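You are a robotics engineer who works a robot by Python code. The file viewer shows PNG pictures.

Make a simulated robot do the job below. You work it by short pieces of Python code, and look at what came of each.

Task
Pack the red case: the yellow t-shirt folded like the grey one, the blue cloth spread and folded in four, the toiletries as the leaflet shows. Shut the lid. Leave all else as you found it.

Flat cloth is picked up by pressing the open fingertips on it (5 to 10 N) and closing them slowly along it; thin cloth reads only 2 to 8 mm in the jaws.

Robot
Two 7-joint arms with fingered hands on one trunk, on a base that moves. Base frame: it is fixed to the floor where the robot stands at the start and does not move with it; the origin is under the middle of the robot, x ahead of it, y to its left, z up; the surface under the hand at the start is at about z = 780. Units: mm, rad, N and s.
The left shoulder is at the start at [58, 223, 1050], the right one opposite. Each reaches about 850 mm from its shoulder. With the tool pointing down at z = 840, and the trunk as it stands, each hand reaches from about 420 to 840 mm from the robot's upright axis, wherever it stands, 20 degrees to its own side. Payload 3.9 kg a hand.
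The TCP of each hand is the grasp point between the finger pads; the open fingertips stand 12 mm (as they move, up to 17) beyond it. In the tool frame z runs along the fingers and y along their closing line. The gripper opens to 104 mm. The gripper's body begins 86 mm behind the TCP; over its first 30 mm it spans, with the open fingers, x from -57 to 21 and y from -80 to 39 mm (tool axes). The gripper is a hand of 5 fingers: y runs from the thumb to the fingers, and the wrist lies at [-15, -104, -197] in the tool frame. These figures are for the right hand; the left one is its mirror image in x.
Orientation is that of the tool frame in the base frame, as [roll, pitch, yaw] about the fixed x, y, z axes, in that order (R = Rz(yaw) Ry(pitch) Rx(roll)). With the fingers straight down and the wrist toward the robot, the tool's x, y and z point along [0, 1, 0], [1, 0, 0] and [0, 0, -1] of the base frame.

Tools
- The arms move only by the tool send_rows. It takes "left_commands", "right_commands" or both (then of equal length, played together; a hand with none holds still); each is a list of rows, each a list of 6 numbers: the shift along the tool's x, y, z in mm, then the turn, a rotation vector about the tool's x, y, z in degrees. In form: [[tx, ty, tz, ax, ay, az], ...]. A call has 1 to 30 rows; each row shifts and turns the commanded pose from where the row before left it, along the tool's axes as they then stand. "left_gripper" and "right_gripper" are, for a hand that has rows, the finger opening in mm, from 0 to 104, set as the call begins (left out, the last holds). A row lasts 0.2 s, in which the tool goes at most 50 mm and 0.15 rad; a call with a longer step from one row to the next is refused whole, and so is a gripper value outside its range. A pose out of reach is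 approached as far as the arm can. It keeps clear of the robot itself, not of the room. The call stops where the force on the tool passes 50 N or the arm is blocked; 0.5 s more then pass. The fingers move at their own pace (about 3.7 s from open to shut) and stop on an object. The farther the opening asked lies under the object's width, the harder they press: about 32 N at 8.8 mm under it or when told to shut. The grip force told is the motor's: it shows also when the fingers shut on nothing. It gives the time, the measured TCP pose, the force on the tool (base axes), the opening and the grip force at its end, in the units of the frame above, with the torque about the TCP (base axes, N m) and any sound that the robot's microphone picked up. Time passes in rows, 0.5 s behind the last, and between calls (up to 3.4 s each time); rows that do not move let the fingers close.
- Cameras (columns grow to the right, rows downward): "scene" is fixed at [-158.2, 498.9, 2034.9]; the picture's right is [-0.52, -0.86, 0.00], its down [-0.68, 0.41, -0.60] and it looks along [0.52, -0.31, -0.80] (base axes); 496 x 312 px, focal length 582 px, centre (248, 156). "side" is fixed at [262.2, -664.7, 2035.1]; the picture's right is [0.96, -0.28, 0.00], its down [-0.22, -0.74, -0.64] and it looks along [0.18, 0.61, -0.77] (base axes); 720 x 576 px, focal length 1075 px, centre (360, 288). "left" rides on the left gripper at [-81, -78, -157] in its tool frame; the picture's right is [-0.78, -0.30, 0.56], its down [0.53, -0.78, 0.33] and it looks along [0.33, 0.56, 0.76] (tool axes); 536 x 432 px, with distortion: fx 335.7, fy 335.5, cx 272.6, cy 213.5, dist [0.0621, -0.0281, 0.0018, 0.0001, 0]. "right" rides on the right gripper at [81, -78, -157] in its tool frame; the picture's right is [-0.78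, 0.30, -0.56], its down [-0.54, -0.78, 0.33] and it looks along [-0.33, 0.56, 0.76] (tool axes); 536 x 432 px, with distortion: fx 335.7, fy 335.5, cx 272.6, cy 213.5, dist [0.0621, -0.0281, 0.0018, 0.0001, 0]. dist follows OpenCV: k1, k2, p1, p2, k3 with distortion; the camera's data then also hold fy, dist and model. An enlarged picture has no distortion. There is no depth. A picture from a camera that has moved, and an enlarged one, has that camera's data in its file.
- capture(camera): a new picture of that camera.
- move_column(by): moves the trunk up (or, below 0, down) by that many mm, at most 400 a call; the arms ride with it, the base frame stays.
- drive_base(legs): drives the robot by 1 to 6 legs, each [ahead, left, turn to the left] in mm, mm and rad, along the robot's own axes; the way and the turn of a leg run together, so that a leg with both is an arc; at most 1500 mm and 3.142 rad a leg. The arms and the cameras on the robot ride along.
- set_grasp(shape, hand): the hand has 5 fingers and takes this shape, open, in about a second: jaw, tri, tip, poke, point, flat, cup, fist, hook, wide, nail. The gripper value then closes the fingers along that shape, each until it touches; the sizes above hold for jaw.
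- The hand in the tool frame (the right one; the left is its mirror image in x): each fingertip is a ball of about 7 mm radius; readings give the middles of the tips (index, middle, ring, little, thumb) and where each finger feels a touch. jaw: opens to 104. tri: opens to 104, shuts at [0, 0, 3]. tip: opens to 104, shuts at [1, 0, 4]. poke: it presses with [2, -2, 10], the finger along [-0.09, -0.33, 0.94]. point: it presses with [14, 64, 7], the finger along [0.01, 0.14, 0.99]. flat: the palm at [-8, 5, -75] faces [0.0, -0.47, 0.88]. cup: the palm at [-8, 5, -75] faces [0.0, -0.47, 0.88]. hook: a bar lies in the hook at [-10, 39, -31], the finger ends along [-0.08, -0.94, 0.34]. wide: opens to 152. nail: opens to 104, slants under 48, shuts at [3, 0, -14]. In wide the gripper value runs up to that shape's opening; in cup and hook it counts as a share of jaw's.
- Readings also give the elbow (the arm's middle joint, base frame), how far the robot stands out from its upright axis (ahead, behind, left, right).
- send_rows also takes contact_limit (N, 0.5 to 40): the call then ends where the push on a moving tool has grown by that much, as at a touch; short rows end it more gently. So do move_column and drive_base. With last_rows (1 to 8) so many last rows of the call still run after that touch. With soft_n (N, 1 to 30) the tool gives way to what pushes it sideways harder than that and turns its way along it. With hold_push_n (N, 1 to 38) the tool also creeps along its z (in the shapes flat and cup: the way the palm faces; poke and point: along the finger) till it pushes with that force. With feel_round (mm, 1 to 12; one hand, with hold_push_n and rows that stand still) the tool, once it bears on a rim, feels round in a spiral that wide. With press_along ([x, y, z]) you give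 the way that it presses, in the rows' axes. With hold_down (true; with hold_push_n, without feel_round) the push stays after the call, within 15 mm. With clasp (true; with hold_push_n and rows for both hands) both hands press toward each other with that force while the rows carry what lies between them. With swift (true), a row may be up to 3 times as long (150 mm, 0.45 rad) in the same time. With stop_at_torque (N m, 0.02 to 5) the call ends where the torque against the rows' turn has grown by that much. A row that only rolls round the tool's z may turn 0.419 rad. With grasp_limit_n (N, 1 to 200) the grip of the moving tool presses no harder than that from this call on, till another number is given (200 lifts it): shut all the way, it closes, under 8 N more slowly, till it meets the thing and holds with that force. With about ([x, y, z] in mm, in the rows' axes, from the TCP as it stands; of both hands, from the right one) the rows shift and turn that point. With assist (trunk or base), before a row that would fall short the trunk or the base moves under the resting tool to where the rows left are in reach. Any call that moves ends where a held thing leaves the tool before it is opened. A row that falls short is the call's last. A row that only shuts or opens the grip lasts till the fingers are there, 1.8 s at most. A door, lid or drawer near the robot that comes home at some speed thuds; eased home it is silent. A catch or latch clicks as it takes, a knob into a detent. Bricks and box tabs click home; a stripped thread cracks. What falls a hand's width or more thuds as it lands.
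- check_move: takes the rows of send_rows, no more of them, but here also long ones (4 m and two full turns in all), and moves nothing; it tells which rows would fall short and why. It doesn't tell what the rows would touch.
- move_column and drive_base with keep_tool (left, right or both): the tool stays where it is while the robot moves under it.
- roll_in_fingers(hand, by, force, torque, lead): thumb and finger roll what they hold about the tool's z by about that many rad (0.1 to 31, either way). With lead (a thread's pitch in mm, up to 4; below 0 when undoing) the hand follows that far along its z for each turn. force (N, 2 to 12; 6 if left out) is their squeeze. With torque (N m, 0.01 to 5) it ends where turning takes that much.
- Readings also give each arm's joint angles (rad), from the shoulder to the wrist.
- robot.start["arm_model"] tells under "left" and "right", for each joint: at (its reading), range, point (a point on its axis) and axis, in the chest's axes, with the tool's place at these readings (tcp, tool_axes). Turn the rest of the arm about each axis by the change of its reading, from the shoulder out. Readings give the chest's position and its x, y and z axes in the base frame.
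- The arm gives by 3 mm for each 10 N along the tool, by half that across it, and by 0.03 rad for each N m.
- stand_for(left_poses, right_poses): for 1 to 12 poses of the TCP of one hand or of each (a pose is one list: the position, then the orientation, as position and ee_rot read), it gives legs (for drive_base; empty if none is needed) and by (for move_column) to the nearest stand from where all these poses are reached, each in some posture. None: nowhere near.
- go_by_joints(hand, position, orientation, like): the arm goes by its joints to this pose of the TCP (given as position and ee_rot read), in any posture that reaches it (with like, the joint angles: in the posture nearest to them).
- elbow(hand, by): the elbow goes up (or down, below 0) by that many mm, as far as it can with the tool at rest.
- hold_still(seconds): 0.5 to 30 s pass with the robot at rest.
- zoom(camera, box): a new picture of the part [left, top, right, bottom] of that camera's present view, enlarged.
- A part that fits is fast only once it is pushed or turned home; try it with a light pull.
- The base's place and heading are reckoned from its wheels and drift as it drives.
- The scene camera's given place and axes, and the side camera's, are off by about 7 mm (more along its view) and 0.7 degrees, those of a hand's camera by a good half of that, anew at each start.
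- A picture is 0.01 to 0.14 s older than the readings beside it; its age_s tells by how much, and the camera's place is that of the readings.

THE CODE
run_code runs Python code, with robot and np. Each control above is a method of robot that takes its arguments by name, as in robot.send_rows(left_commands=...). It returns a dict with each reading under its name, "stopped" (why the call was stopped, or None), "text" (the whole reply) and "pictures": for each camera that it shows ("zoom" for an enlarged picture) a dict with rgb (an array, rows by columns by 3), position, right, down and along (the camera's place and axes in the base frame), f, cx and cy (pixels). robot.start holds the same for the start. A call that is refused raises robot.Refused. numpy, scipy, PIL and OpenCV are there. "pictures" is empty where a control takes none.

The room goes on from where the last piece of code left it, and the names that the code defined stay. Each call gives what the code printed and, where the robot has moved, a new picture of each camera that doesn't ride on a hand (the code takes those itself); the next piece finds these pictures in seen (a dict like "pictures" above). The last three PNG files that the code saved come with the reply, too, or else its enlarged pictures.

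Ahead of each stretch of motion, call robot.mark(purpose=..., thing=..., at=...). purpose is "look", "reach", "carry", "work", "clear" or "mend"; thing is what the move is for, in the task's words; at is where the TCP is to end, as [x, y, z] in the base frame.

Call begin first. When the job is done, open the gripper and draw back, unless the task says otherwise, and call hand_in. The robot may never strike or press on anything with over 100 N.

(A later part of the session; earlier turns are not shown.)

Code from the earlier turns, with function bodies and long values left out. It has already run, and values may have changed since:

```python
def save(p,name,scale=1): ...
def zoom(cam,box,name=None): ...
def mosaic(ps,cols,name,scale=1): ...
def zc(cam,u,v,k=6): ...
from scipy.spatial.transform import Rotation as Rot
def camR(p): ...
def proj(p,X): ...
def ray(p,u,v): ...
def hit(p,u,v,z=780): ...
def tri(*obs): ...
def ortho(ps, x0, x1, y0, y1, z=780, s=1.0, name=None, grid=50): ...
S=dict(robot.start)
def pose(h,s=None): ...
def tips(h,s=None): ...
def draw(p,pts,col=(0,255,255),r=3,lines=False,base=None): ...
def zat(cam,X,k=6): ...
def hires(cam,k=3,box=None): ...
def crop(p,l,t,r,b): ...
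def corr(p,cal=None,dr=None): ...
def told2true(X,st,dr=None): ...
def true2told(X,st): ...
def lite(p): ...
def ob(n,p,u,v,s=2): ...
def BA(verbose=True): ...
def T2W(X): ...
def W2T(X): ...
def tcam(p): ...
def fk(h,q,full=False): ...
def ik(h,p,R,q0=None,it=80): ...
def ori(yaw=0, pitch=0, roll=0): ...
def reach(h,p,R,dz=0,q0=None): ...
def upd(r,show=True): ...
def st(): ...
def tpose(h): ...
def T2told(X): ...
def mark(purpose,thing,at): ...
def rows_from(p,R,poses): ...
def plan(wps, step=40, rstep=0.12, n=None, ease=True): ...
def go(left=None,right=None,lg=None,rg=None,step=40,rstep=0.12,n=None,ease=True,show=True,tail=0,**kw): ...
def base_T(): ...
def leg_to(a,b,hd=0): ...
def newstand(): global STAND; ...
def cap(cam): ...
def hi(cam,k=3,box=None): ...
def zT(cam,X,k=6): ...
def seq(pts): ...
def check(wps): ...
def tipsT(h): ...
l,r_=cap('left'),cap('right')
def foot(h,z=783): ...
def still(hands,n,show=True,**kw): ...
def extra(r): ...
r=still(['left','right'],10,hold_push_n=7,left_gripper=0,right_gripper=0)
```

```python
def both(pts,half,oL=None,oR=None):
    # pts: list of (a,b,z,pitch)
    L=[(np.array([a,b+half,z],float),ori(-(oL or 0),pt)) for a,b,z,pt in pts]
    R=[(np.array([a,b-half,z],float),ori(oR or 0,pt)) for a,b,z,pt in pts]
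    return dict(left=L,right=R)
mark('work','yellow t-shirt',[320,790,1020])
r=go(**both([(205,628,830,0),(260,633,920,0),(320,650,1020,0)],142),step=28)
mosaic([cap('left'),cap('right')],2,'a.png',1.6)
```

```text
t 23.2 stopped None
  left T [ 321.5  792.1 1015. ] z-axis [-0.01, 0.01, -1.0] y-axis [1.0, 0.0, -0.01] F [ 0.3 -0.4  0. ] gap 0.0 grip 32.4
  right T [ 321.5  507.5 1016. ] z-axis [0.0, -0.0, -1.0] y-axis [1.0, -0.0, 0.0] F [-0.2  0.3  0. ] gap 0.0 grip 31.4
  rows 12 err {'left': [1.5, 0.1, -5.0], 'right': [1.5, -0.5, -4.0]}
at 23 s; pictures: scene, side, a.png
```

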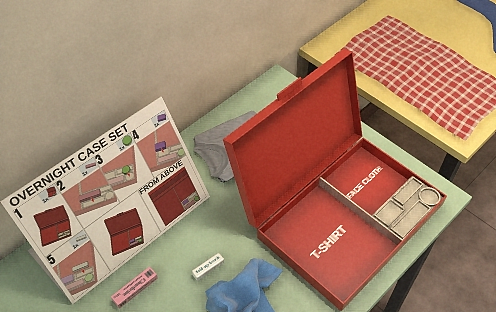

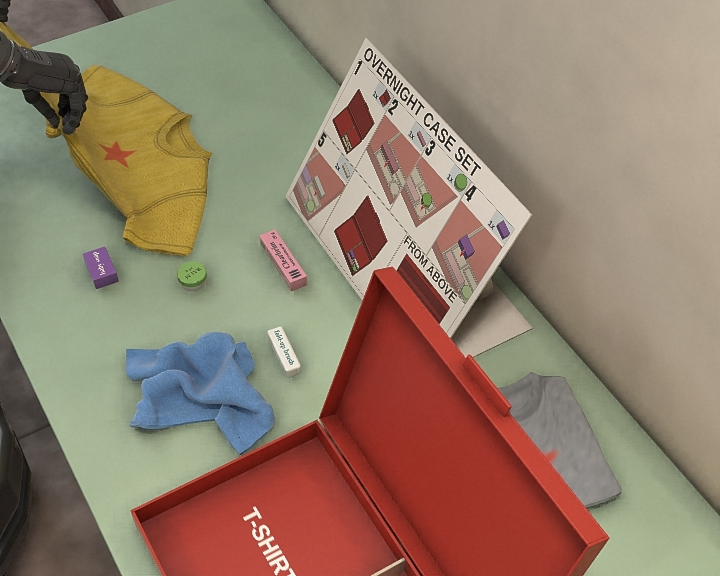

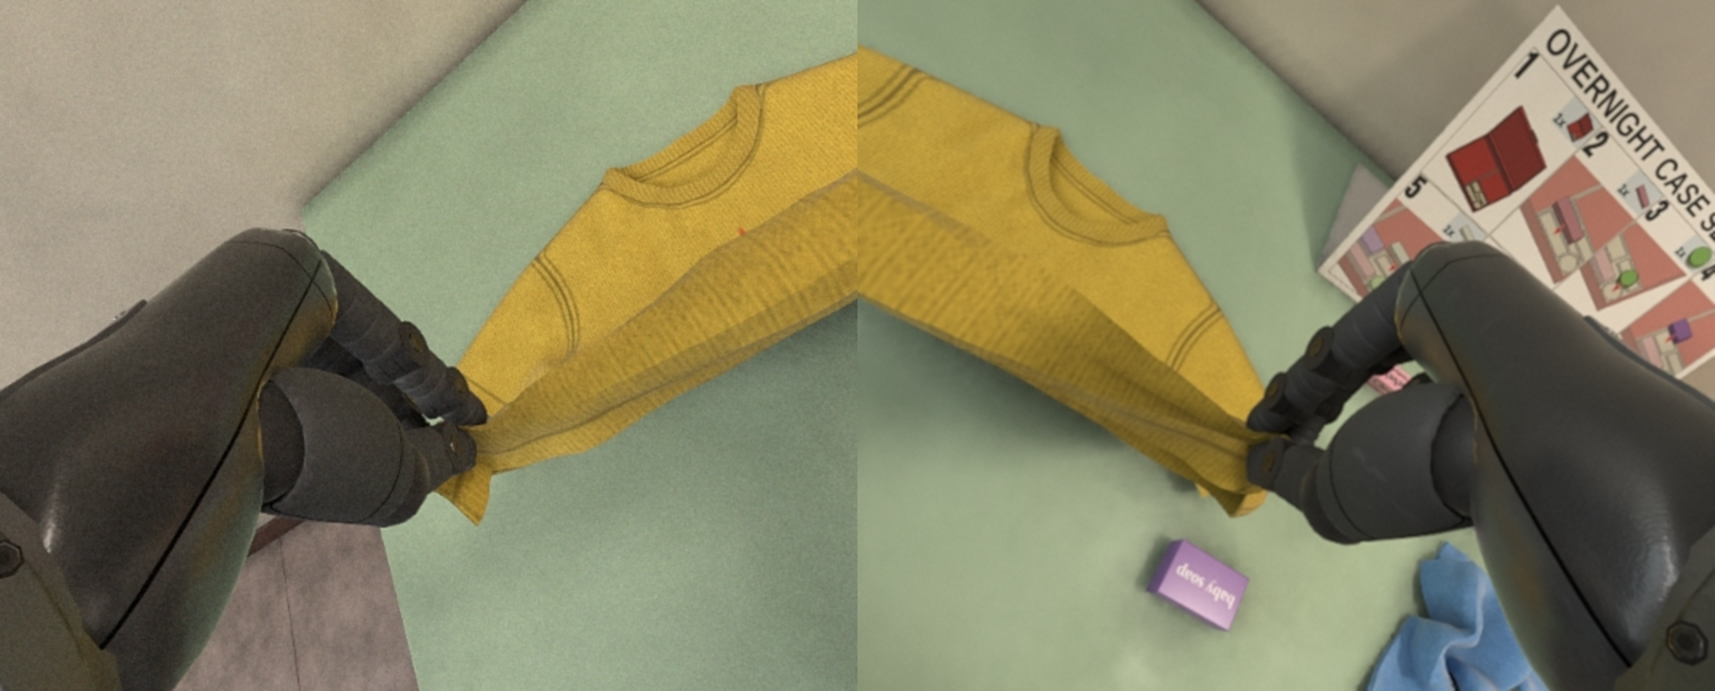

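```python
W=both([(335,690,1120,0),(300,722,1205,0),(220,730,1222,0),(165,730,1222,0)],142)
check({h:W[h]+both([(300,730,1090,0),(450,730,930,0),(520,730,860,0)],142)[h] for h in W})
mark('work','yellow t-shirt',[165,872,1222])
r=go(**W,step=22)
mosaic([cap('left'),cap('right')],2,'a.png',1.6)
```

```text
every row is in reach
t 27.9 stopped None
  left T [ 163.7  872.3 1222.1] z-axis [-0.01, -0.0, -1.0] y-axis [1.0, 0.0, -0.01] F [ 0.3 -0.5  0. ] gap 0.0 grip 31.7
  right T [ 164.4  587.8 1222.8] z-axis [-0.01, 0.0, -1.0] y-axis [1.0, -0.0, -0.01] F [-0.1  0.6  0. ] gap 0.0 grip 31.7
  rows 18 err {'left': [-1.3, 0.3, 0.1], 'right': [-0.6, -0.2, 0.8]}
at 28 s; pictures: scene, side, a.png
```

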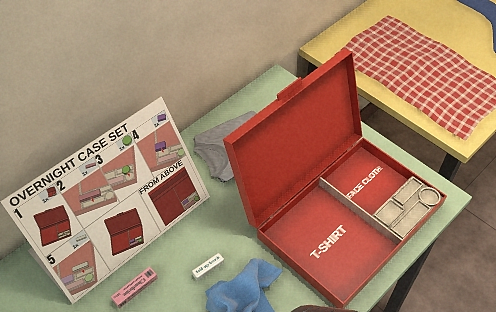

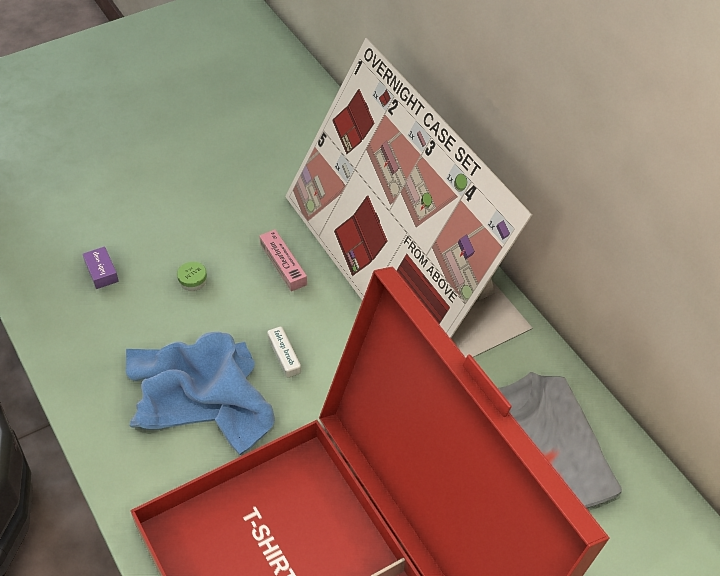

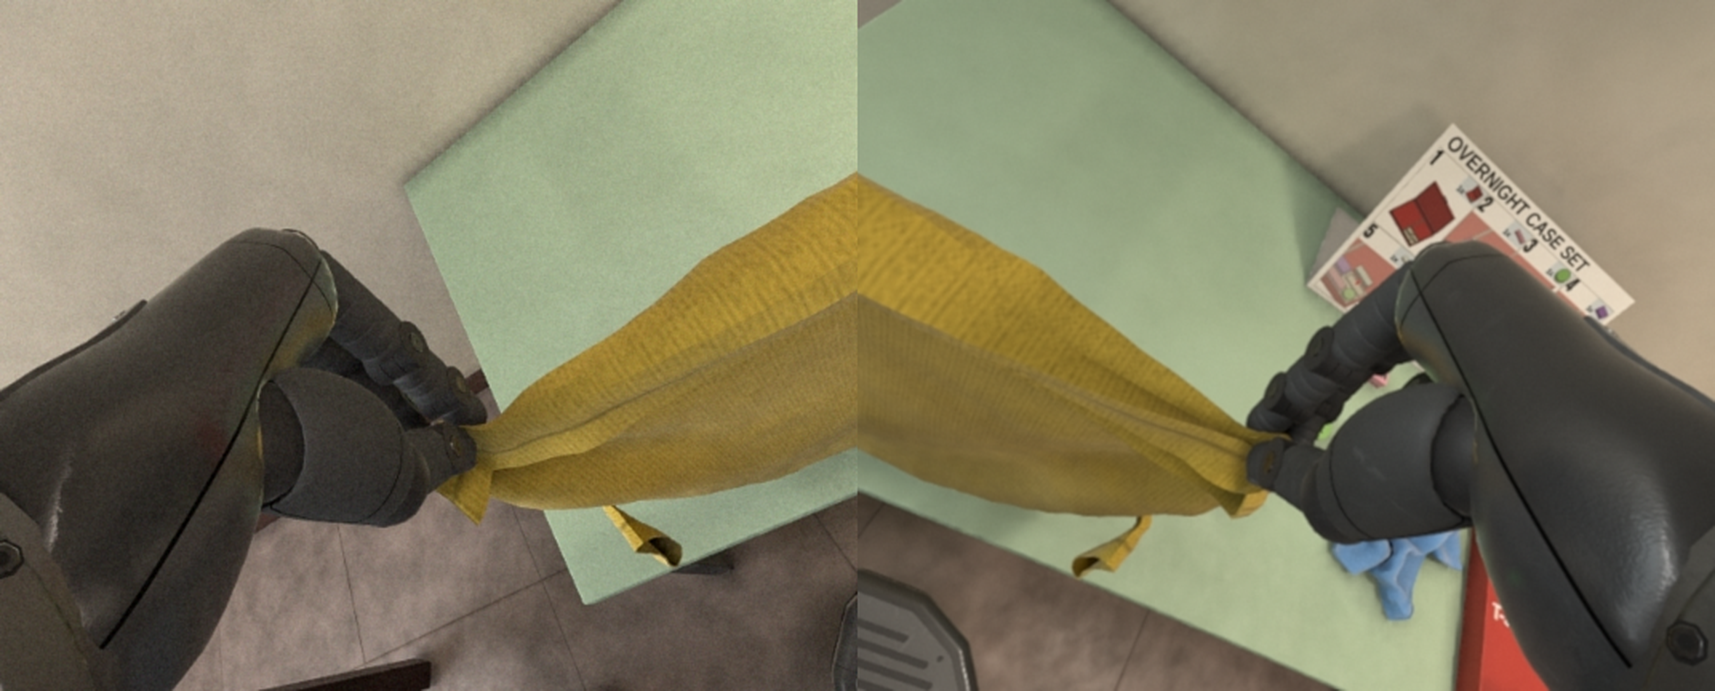

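```python
l=cap('left');print([hit(tcam(l),430/1.6,662/1.6,z) for z in (0,100,400,780)])
save(zc('left',220,410,3),'c.png',1.5)
mark('work','yellow t-shirt',[500,872,905])
r=go(**both([(195,730,1192,0),(290,730,1108,0),(400,730,1005,0),(500,730,905,0)],142),step=22)
l,r_=cap('left'),cap('right')
mosaic([l,r_],2,'a.png',1.6)
```

```text
[array([ 228.1, 1743.9,    0. ]), array([ 217.9, 1675.1,  100. ]), array([ 187.1, 1468.5,  400. ]), array([ 148.3, 1206.8,  780. ])]
t 35.2 stopped None
  left T [502.8 871.8 906.9] z-axis [0.01, -0.0, -1.0] y-axis [1.0, 0.0, 0.01] F [ 0.3 -0.4  0. ] gap 0.0 grip 32.1
  right T [502.4 588.2 905.7] z-axis [0.0, -0.0, -1.0] y-axis [1.0, -0.0, 0.0] F [-0.2  0.4  0.1] gap 0.0 grip 31.6
  rows 24 err {'left': [2.8, -0.2, 1.9], 'right': [2.4, 0.2, 0.7]}
at 35 s; pictures: scene, side, c.png, a.png
```

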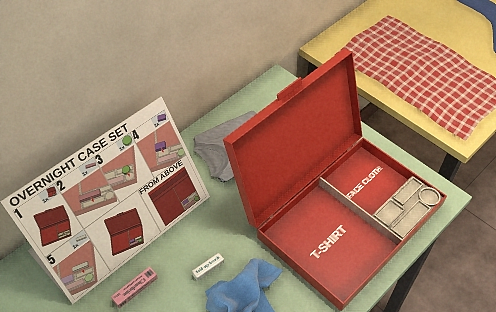

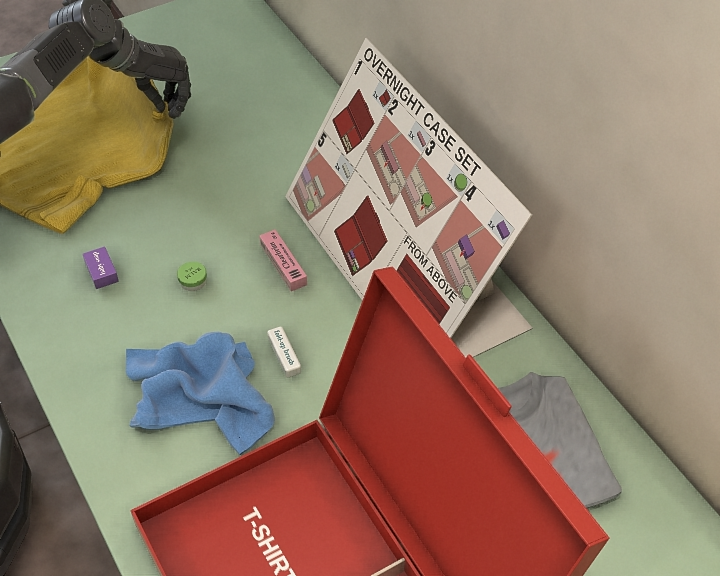

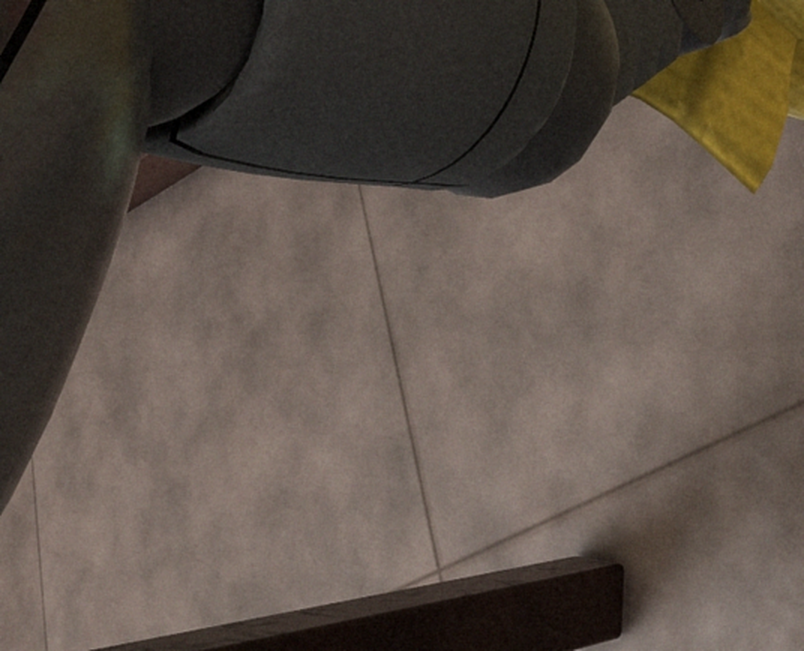

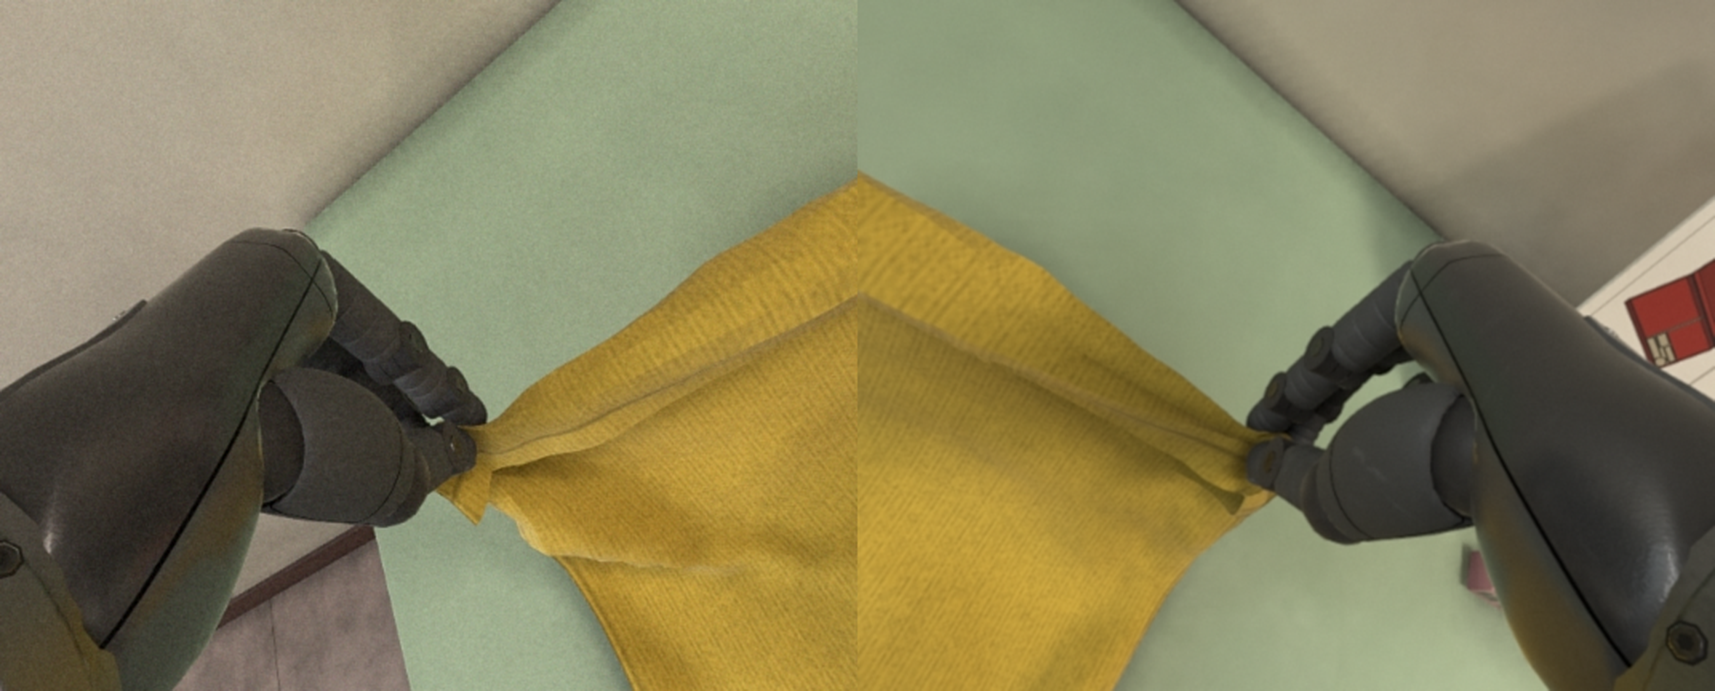

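```python
p=hi('side',3,[0,30,240,290]);save(p,'a.png',1.5)
ortho(tcam(p),120,720,400,1020,783,2,'b.png');
```

```text
at 35 s; pictures: a.png, b.png
```

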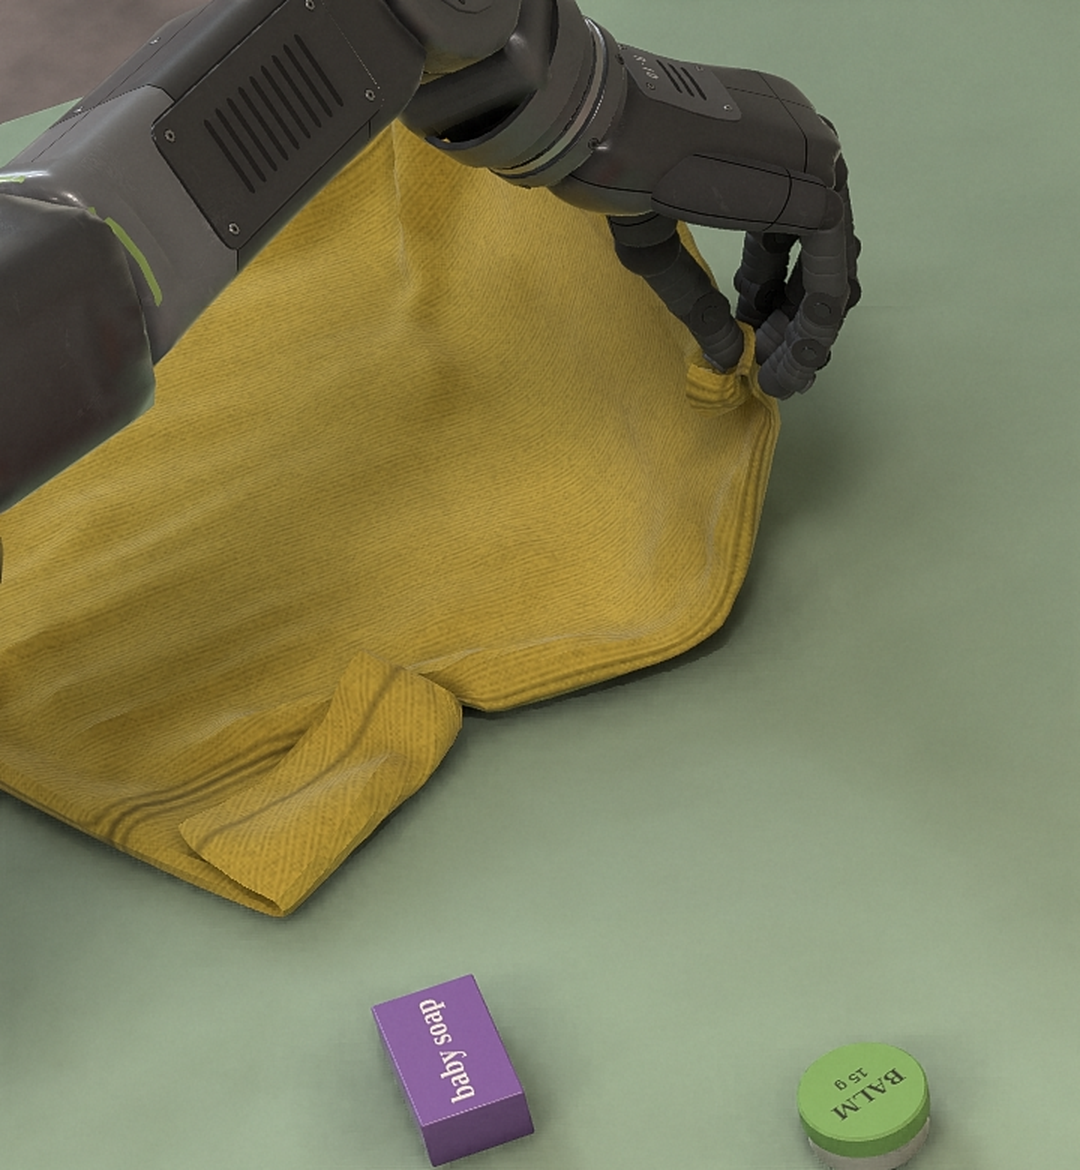

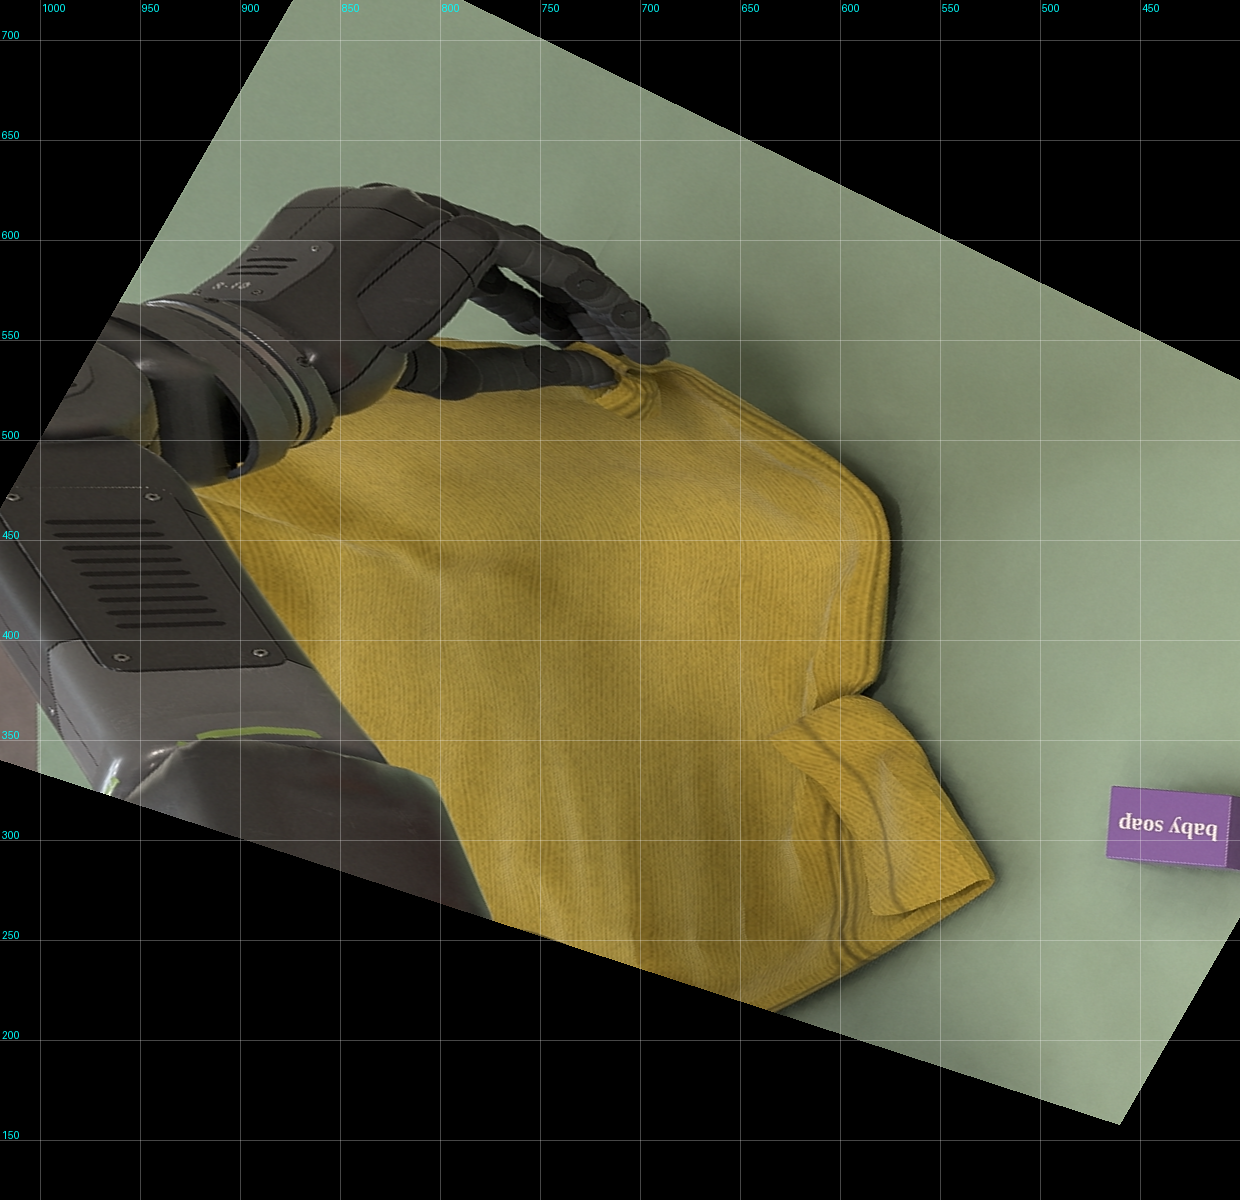

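```python
def chest(dz):
    f=dz/113.;x=19.6+(-19-19.6)*f;pt=np.radians(9.76+(2.6-9.76)*f)
    return np.array([x,-2,1055.9+dz]),Rot.from_euler('y',pt).as_matrix()
def rch(h,p,R,stand,q0=None):
    a,b,hd,dz=stand;Q=Rot.from_euler('z',hd,degrees=True).as_matrix();c,C=chest(dz)
    pr=Q.T@(np.array(p,float)-[a,b,0]);q,e,er=ik(h,C.T@(pr-c),C.T@Q.T@R,q0 if q0 is not None else S[h+'_joint angles'],it=40)
    pts=fk(h,q,True)[2]
    return q,e,er,(pts@C.T+c)@Q.T+[a,b,0]
def wd(h,p,R,stand):
    a,b,hd,dz=stand;Q=Rot.from_euler('z',hd,degrees=True).as_matrix();c,C=chest(dz);sg=1 if h=='left' else -1
    w=np.array(p,float)+R@np.array([15*sg,-104,-197]);sh=Q@(c+C@[38,223*sg,0])+[a,b,0]
    return round(float(np.linalg.norm(w-sh)))
print('limits',wd('right',[590,587,810],ori(),(-170,662,-1,113))-51,wd('left',[590,873,810],ori(),(-170,662,-1,113))-22,wd('right',[196,486,850],ori(),(-170,662,-1,0))+53,wd('left',[196,772,850],ori(),(-170,662,-1,0))+21)
b0=730
for stand in [(-95,662,0,0),(-95,662,0,50),(-70,662,0,50),(-70,662,-10,50),(-95,662,-10,0),(-95,700,-15,0),(-95,730,0,0)]:
    print(stand,'R fold far',wd('left',[615,b0-148,793],ori(-20,0),stand),wd('left',[615,b0-28,815],ori(-20,0,-40),stand),'near',wd('right',[300,b0-200,793],ori(45),stand),wd('right',[300,b0+50,815],ori(45,0,-30),stand),
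      '| L fold far',wd('right',[615,b0+148,793],ori(20),stand),'near',wd('left',[300,b0+200,793],ori(-45),stand))
```

```text
limits 623 631 265 243
(-95, 662, 0, 0) R fold far 617 610 near 282 392 | L fold far 686 near 310
(-95, 662, 0, 50) R fold far 639 636 near 313 411 | L fold far 706 near 339
(-70, 662, 0, 50) R fold far 617 612 near 289 399 | L fold far 686 near 318
(-70, 662, -10, 50) R fold far 579 575 near 326 422 | L fold far 720 near 291
(-95, 662, -10, 0) R fold far 578 573 near 321 419 | L fold far 723 near 284
(-95, 700, -15, 0) R fold far 574 556 near 341 403 | L fold far 720 near 255
(-95, 730, 0, 0) R fold far 648 615 near 288 337 | L fold far 650 near 288
at 35 s; pictures: none, as the robot has not moved
```

```python
p=hi('side',4,[0,390,150,576]);save(p,'a.png',1.5);pb=p
for z in (50,200,400,780):
    print(z,[hit(tcam(p),u,v,z) for u,v in((0,60),(120,360),(100,560),(0,730))])
print(base_T())
```

```text
50 [array([ 84.9, 825.7,  50. ]), array([ 79.8, 612.5,  50. ]), array([ 33. , 507.2,  50. ]), array([-39.7, 443.4,  50. ])]
200 [array([ 86.2, 709.6, 200. ]), array([ 81.5, 512.5, 200. ]), array([ 38.2, 415.2, 200. ]), array([-29. , 356.2, 200. ])]
400 [array([ 88. , 554.8, 400. ]), array([ 83.8, 379.2, 400. ]), array([ 45.2, 292.5, 400. ]), array([-14.6, 239.9, 400. ])]
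780 [array([ 91.3, 260.5, 780. ]), array([ 88.1, 125.8, 780. ]), array([ 58.5,  59.3, 780. ]), array([ 12.6,  19. , 780. ])]
(array([-170.4,  662.4]), np.float64(-0.018776550981244117))
at 35 s; pictures: a.png
```

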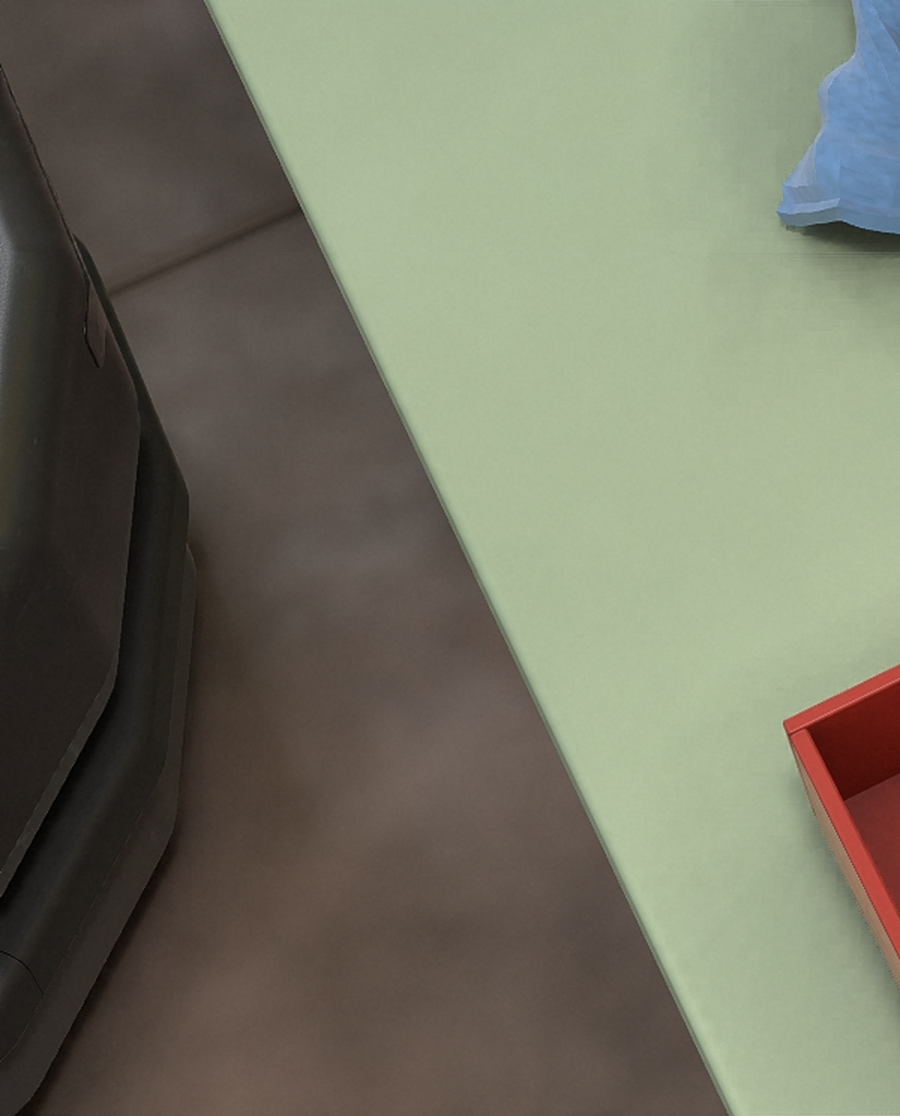

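```python
mark('work','yellow t-shirt',[603,872,806])
r=upd(robot.drive_base(legs=[leg_to(-95,662,-5)],keep_tool='both'));newstand();print(base_T())
r=upd(robot.move_column(by=-110,keep_tool='both'));print(S['chest position'],S['trunk travel left (down, up)'])
W=both([(560,730,850,-5),(603,730,812,-12)],142)
check(W)
```

```text
t 37.8 stopped None
  left T [500.8 871.  906.5] z-axis [0.0, 0.0, -1.0] y-axis [1.0, -0.0, 0.0] F [ 0.1 -0.5  0. ] gap 0.0 grip 32.0
  right T [500.  587.2 905.5] z-axis [-0.0, 0.0, -1.0] y-axis [1.0, -0.01, -0.0] F [-0.2  0.4  0. ] gap 0.0 grip 32.2
(array([-102.2,  661.3]), np.float64(-0.0937765509812441))
t 40.3 stopped None
  left T [500.6 871.3 907.1] z-axis [0.0, 0.0, -1.0] y-axis [1.0, -0.0, 0.0] F [ 0.3 -0.4 -0.1] gap 0.0 grip 32.6
  right T [500.  587.3 906.5] z-axis [0.0, -0.0, -1.0] y-axis [1.0, -0.01, 0.0] F [-0.4  0.6 -0.3] gap 0.0 grip 32.0
[-230.8, 623.8, 1056.5] [-174.0, 217.0]
every row is in reach
at 40 s; pictures: scene, side
```

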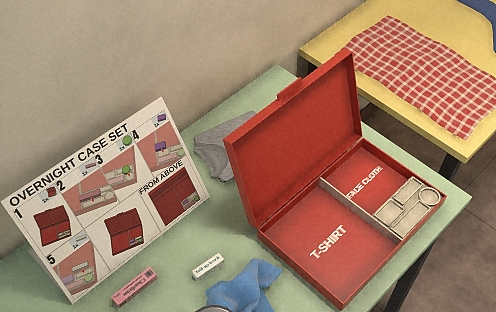

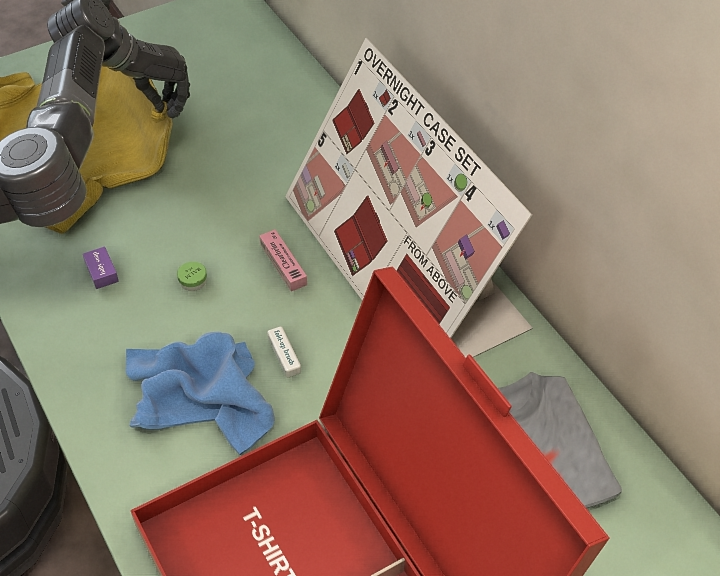

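```python
r=go(**W,step=18)
l,r_=cap('left'),cap('right')
mosaic([l,r_],2,'a.png',1.6)
save(zT('side',[560,620,800],4),'b.png',1.5)
```

```text
t 43.2 stopped None
  left T [603.  871.8 811.5] z-axis [-0.2, -0.0, -0.98] y-axis [0.98, 0.0, -0.2] F [ 0.2 -0.4  0.1] gap 0.0 grip 32.4
  right T [603.4 588.4 810.8] z-axis [-0.2, 0.0, -0.98] y-axis [0.98, 0.0, -0.2] F [-0.2  0.4  0. ] gap 0.0 grip 31.6
  rows 10 err {'left': [0.0, -0.2, -0.5], 'right': [0.4, 0.4, -1.2]}
at 43 s; pictures: scene, side, a.png, b.png
```

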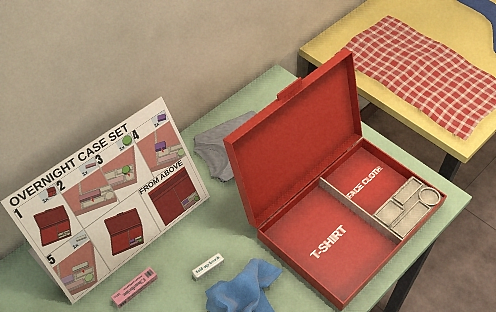

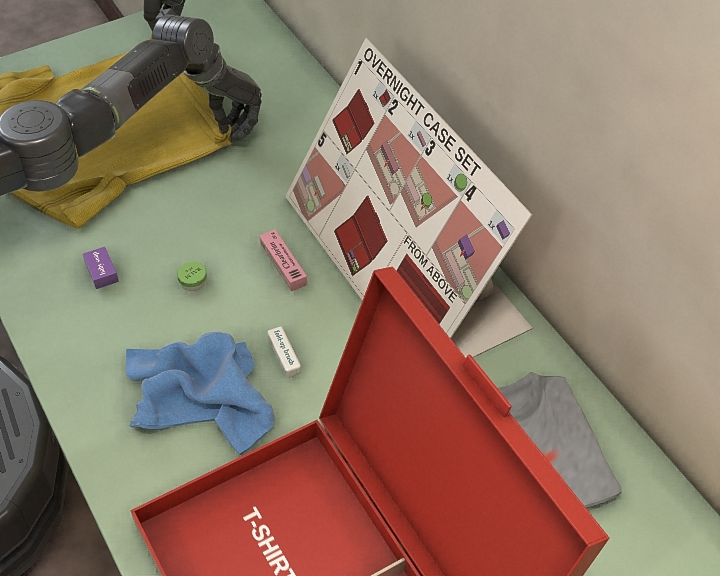

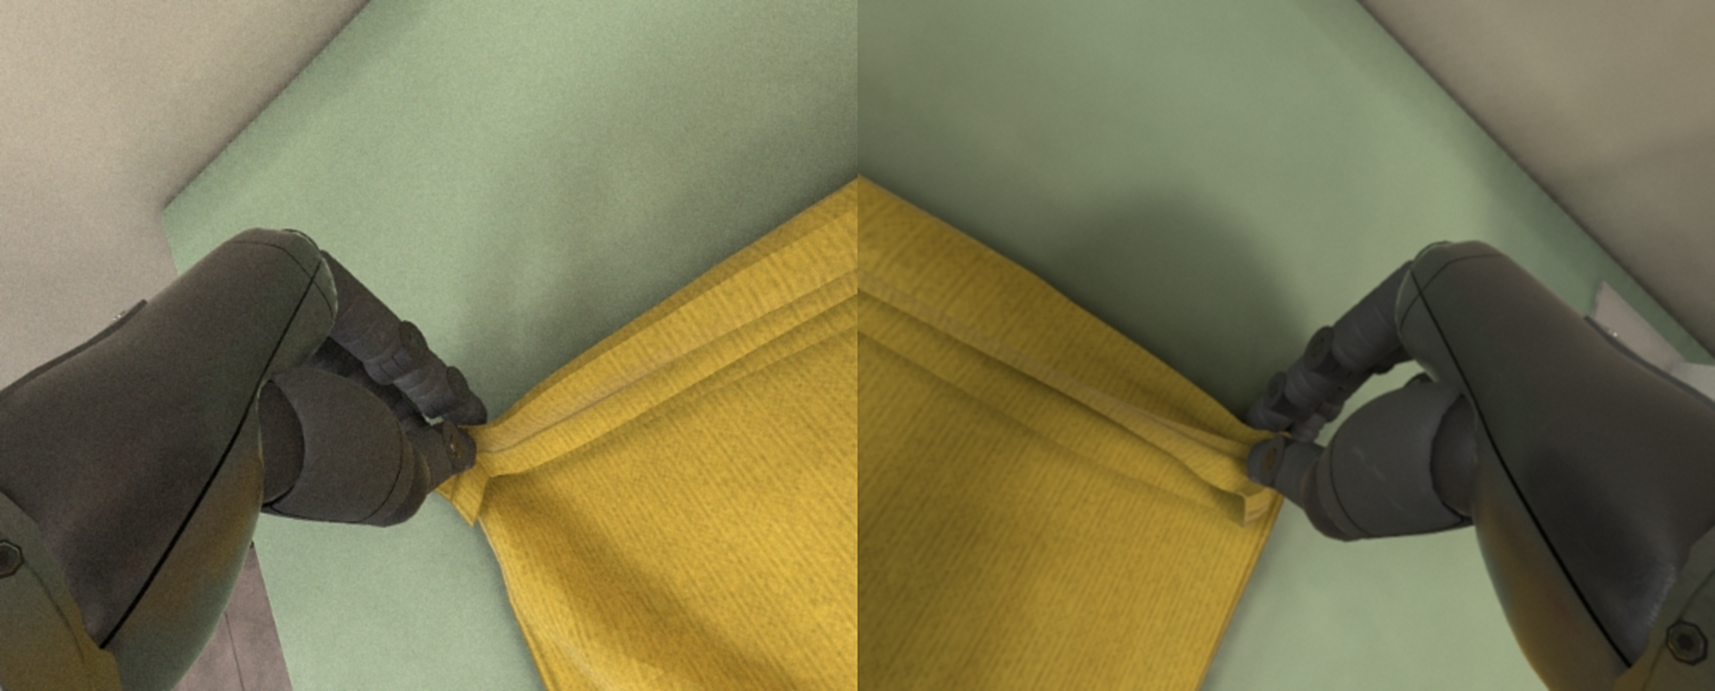

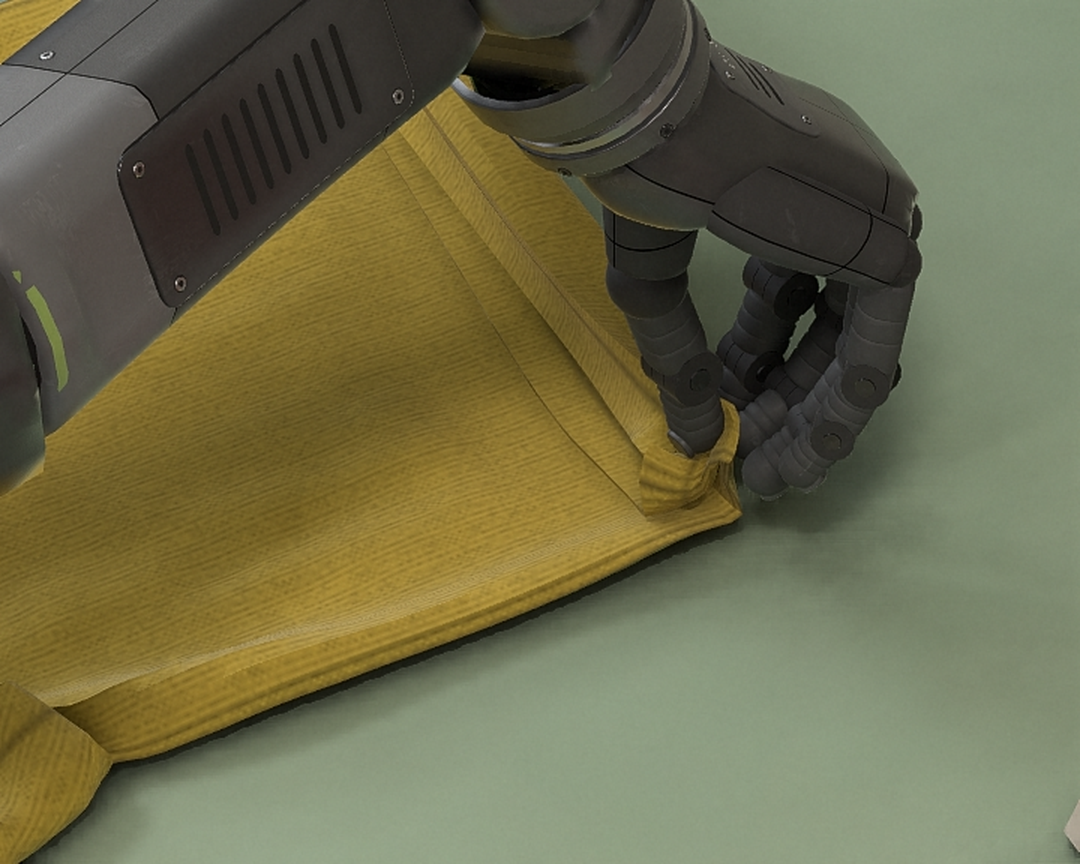

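```python
W=both([(612,730,803,-8),(660,730,799,6),(672,730,815,10),(660,730,880,12)],144)
check(W)
mark('clear','yellow t-shirt',[660,874,880])
r=go(**W,lg=36,rg=36,step=9)
l,r_=cap('left'),cap('right')
mosaic([l,r_],2,'a.png',1.6)
p=hi('side',3,[0,20,300,280]);save(p,'b.png',1.5)
```

```text
every row is in reach
t 47.4 stopped None
  left T [660.7 874.1 879.8] z-axis [0.2, 0.0, -0.98] y-axis [0.98, -0.0, 0.2] F [0.3 0.  0.1] gap 36.7 grip 0.0
  right T [659.  584.9 879.7] z-axis [0.2, -0.0, -0.98] y-axis [0.98, -0.0, 0.2] F [0.1 0.1 0.1] gap 36.7 grip 0.0
  rows 19 err {'left': [0.7, 0.1, -0.2], 'right': [-1.0, -1.1, -0.3]}
at 47 s; pictures: scene, side, a.png, b.png
```

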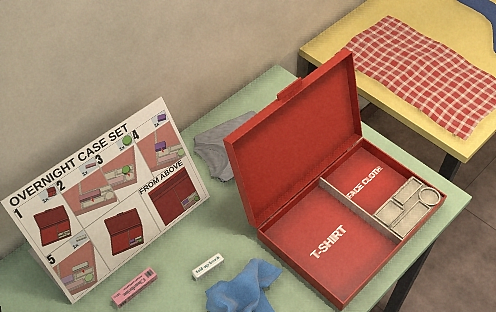

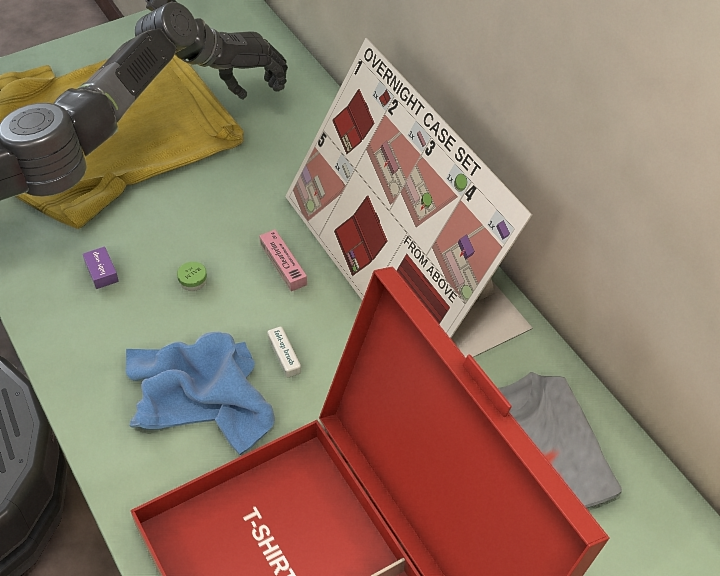

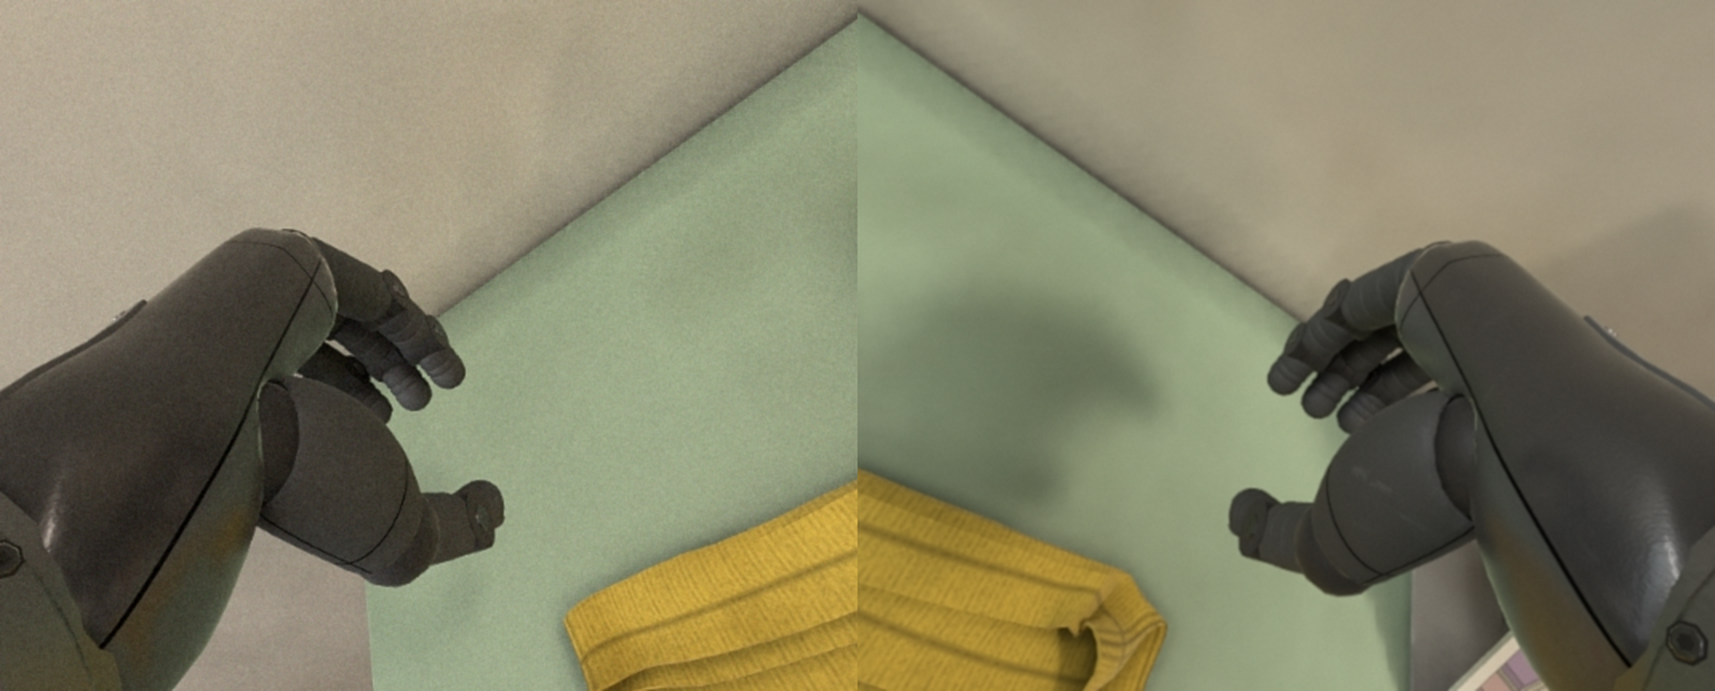

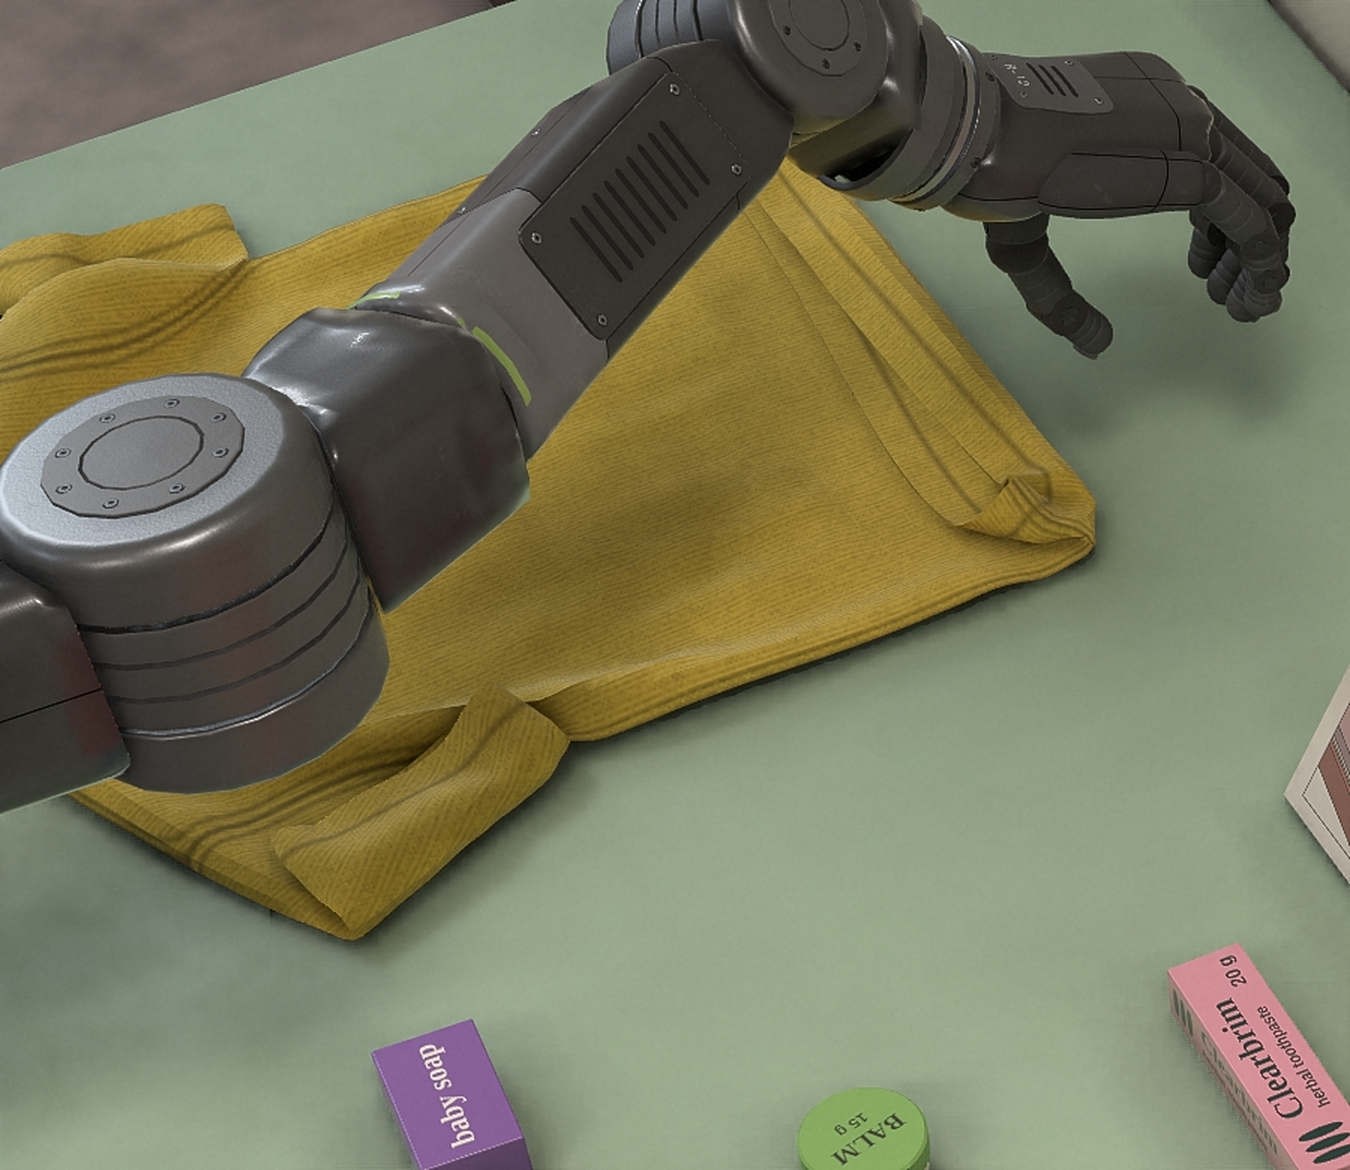

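```python
pl=hi('left',2.5,[300,270,536,432]);pr=hi('right',2.5,[0,270,250,432]);ps=hi('side',6,[130,50,260,165])
ortho([tcam(ps),tcam(pl),tcam(pr)],500,680,530,930,787,4,'a.png',25)
ortho([tcam(ps)],500,680,530,930,787,4,'b.png',25)
save(zT('side',[590,600,790],6),'c.png',1.5)
```

```text
at 47 s; pictures: a.png, b.png, c.png
```

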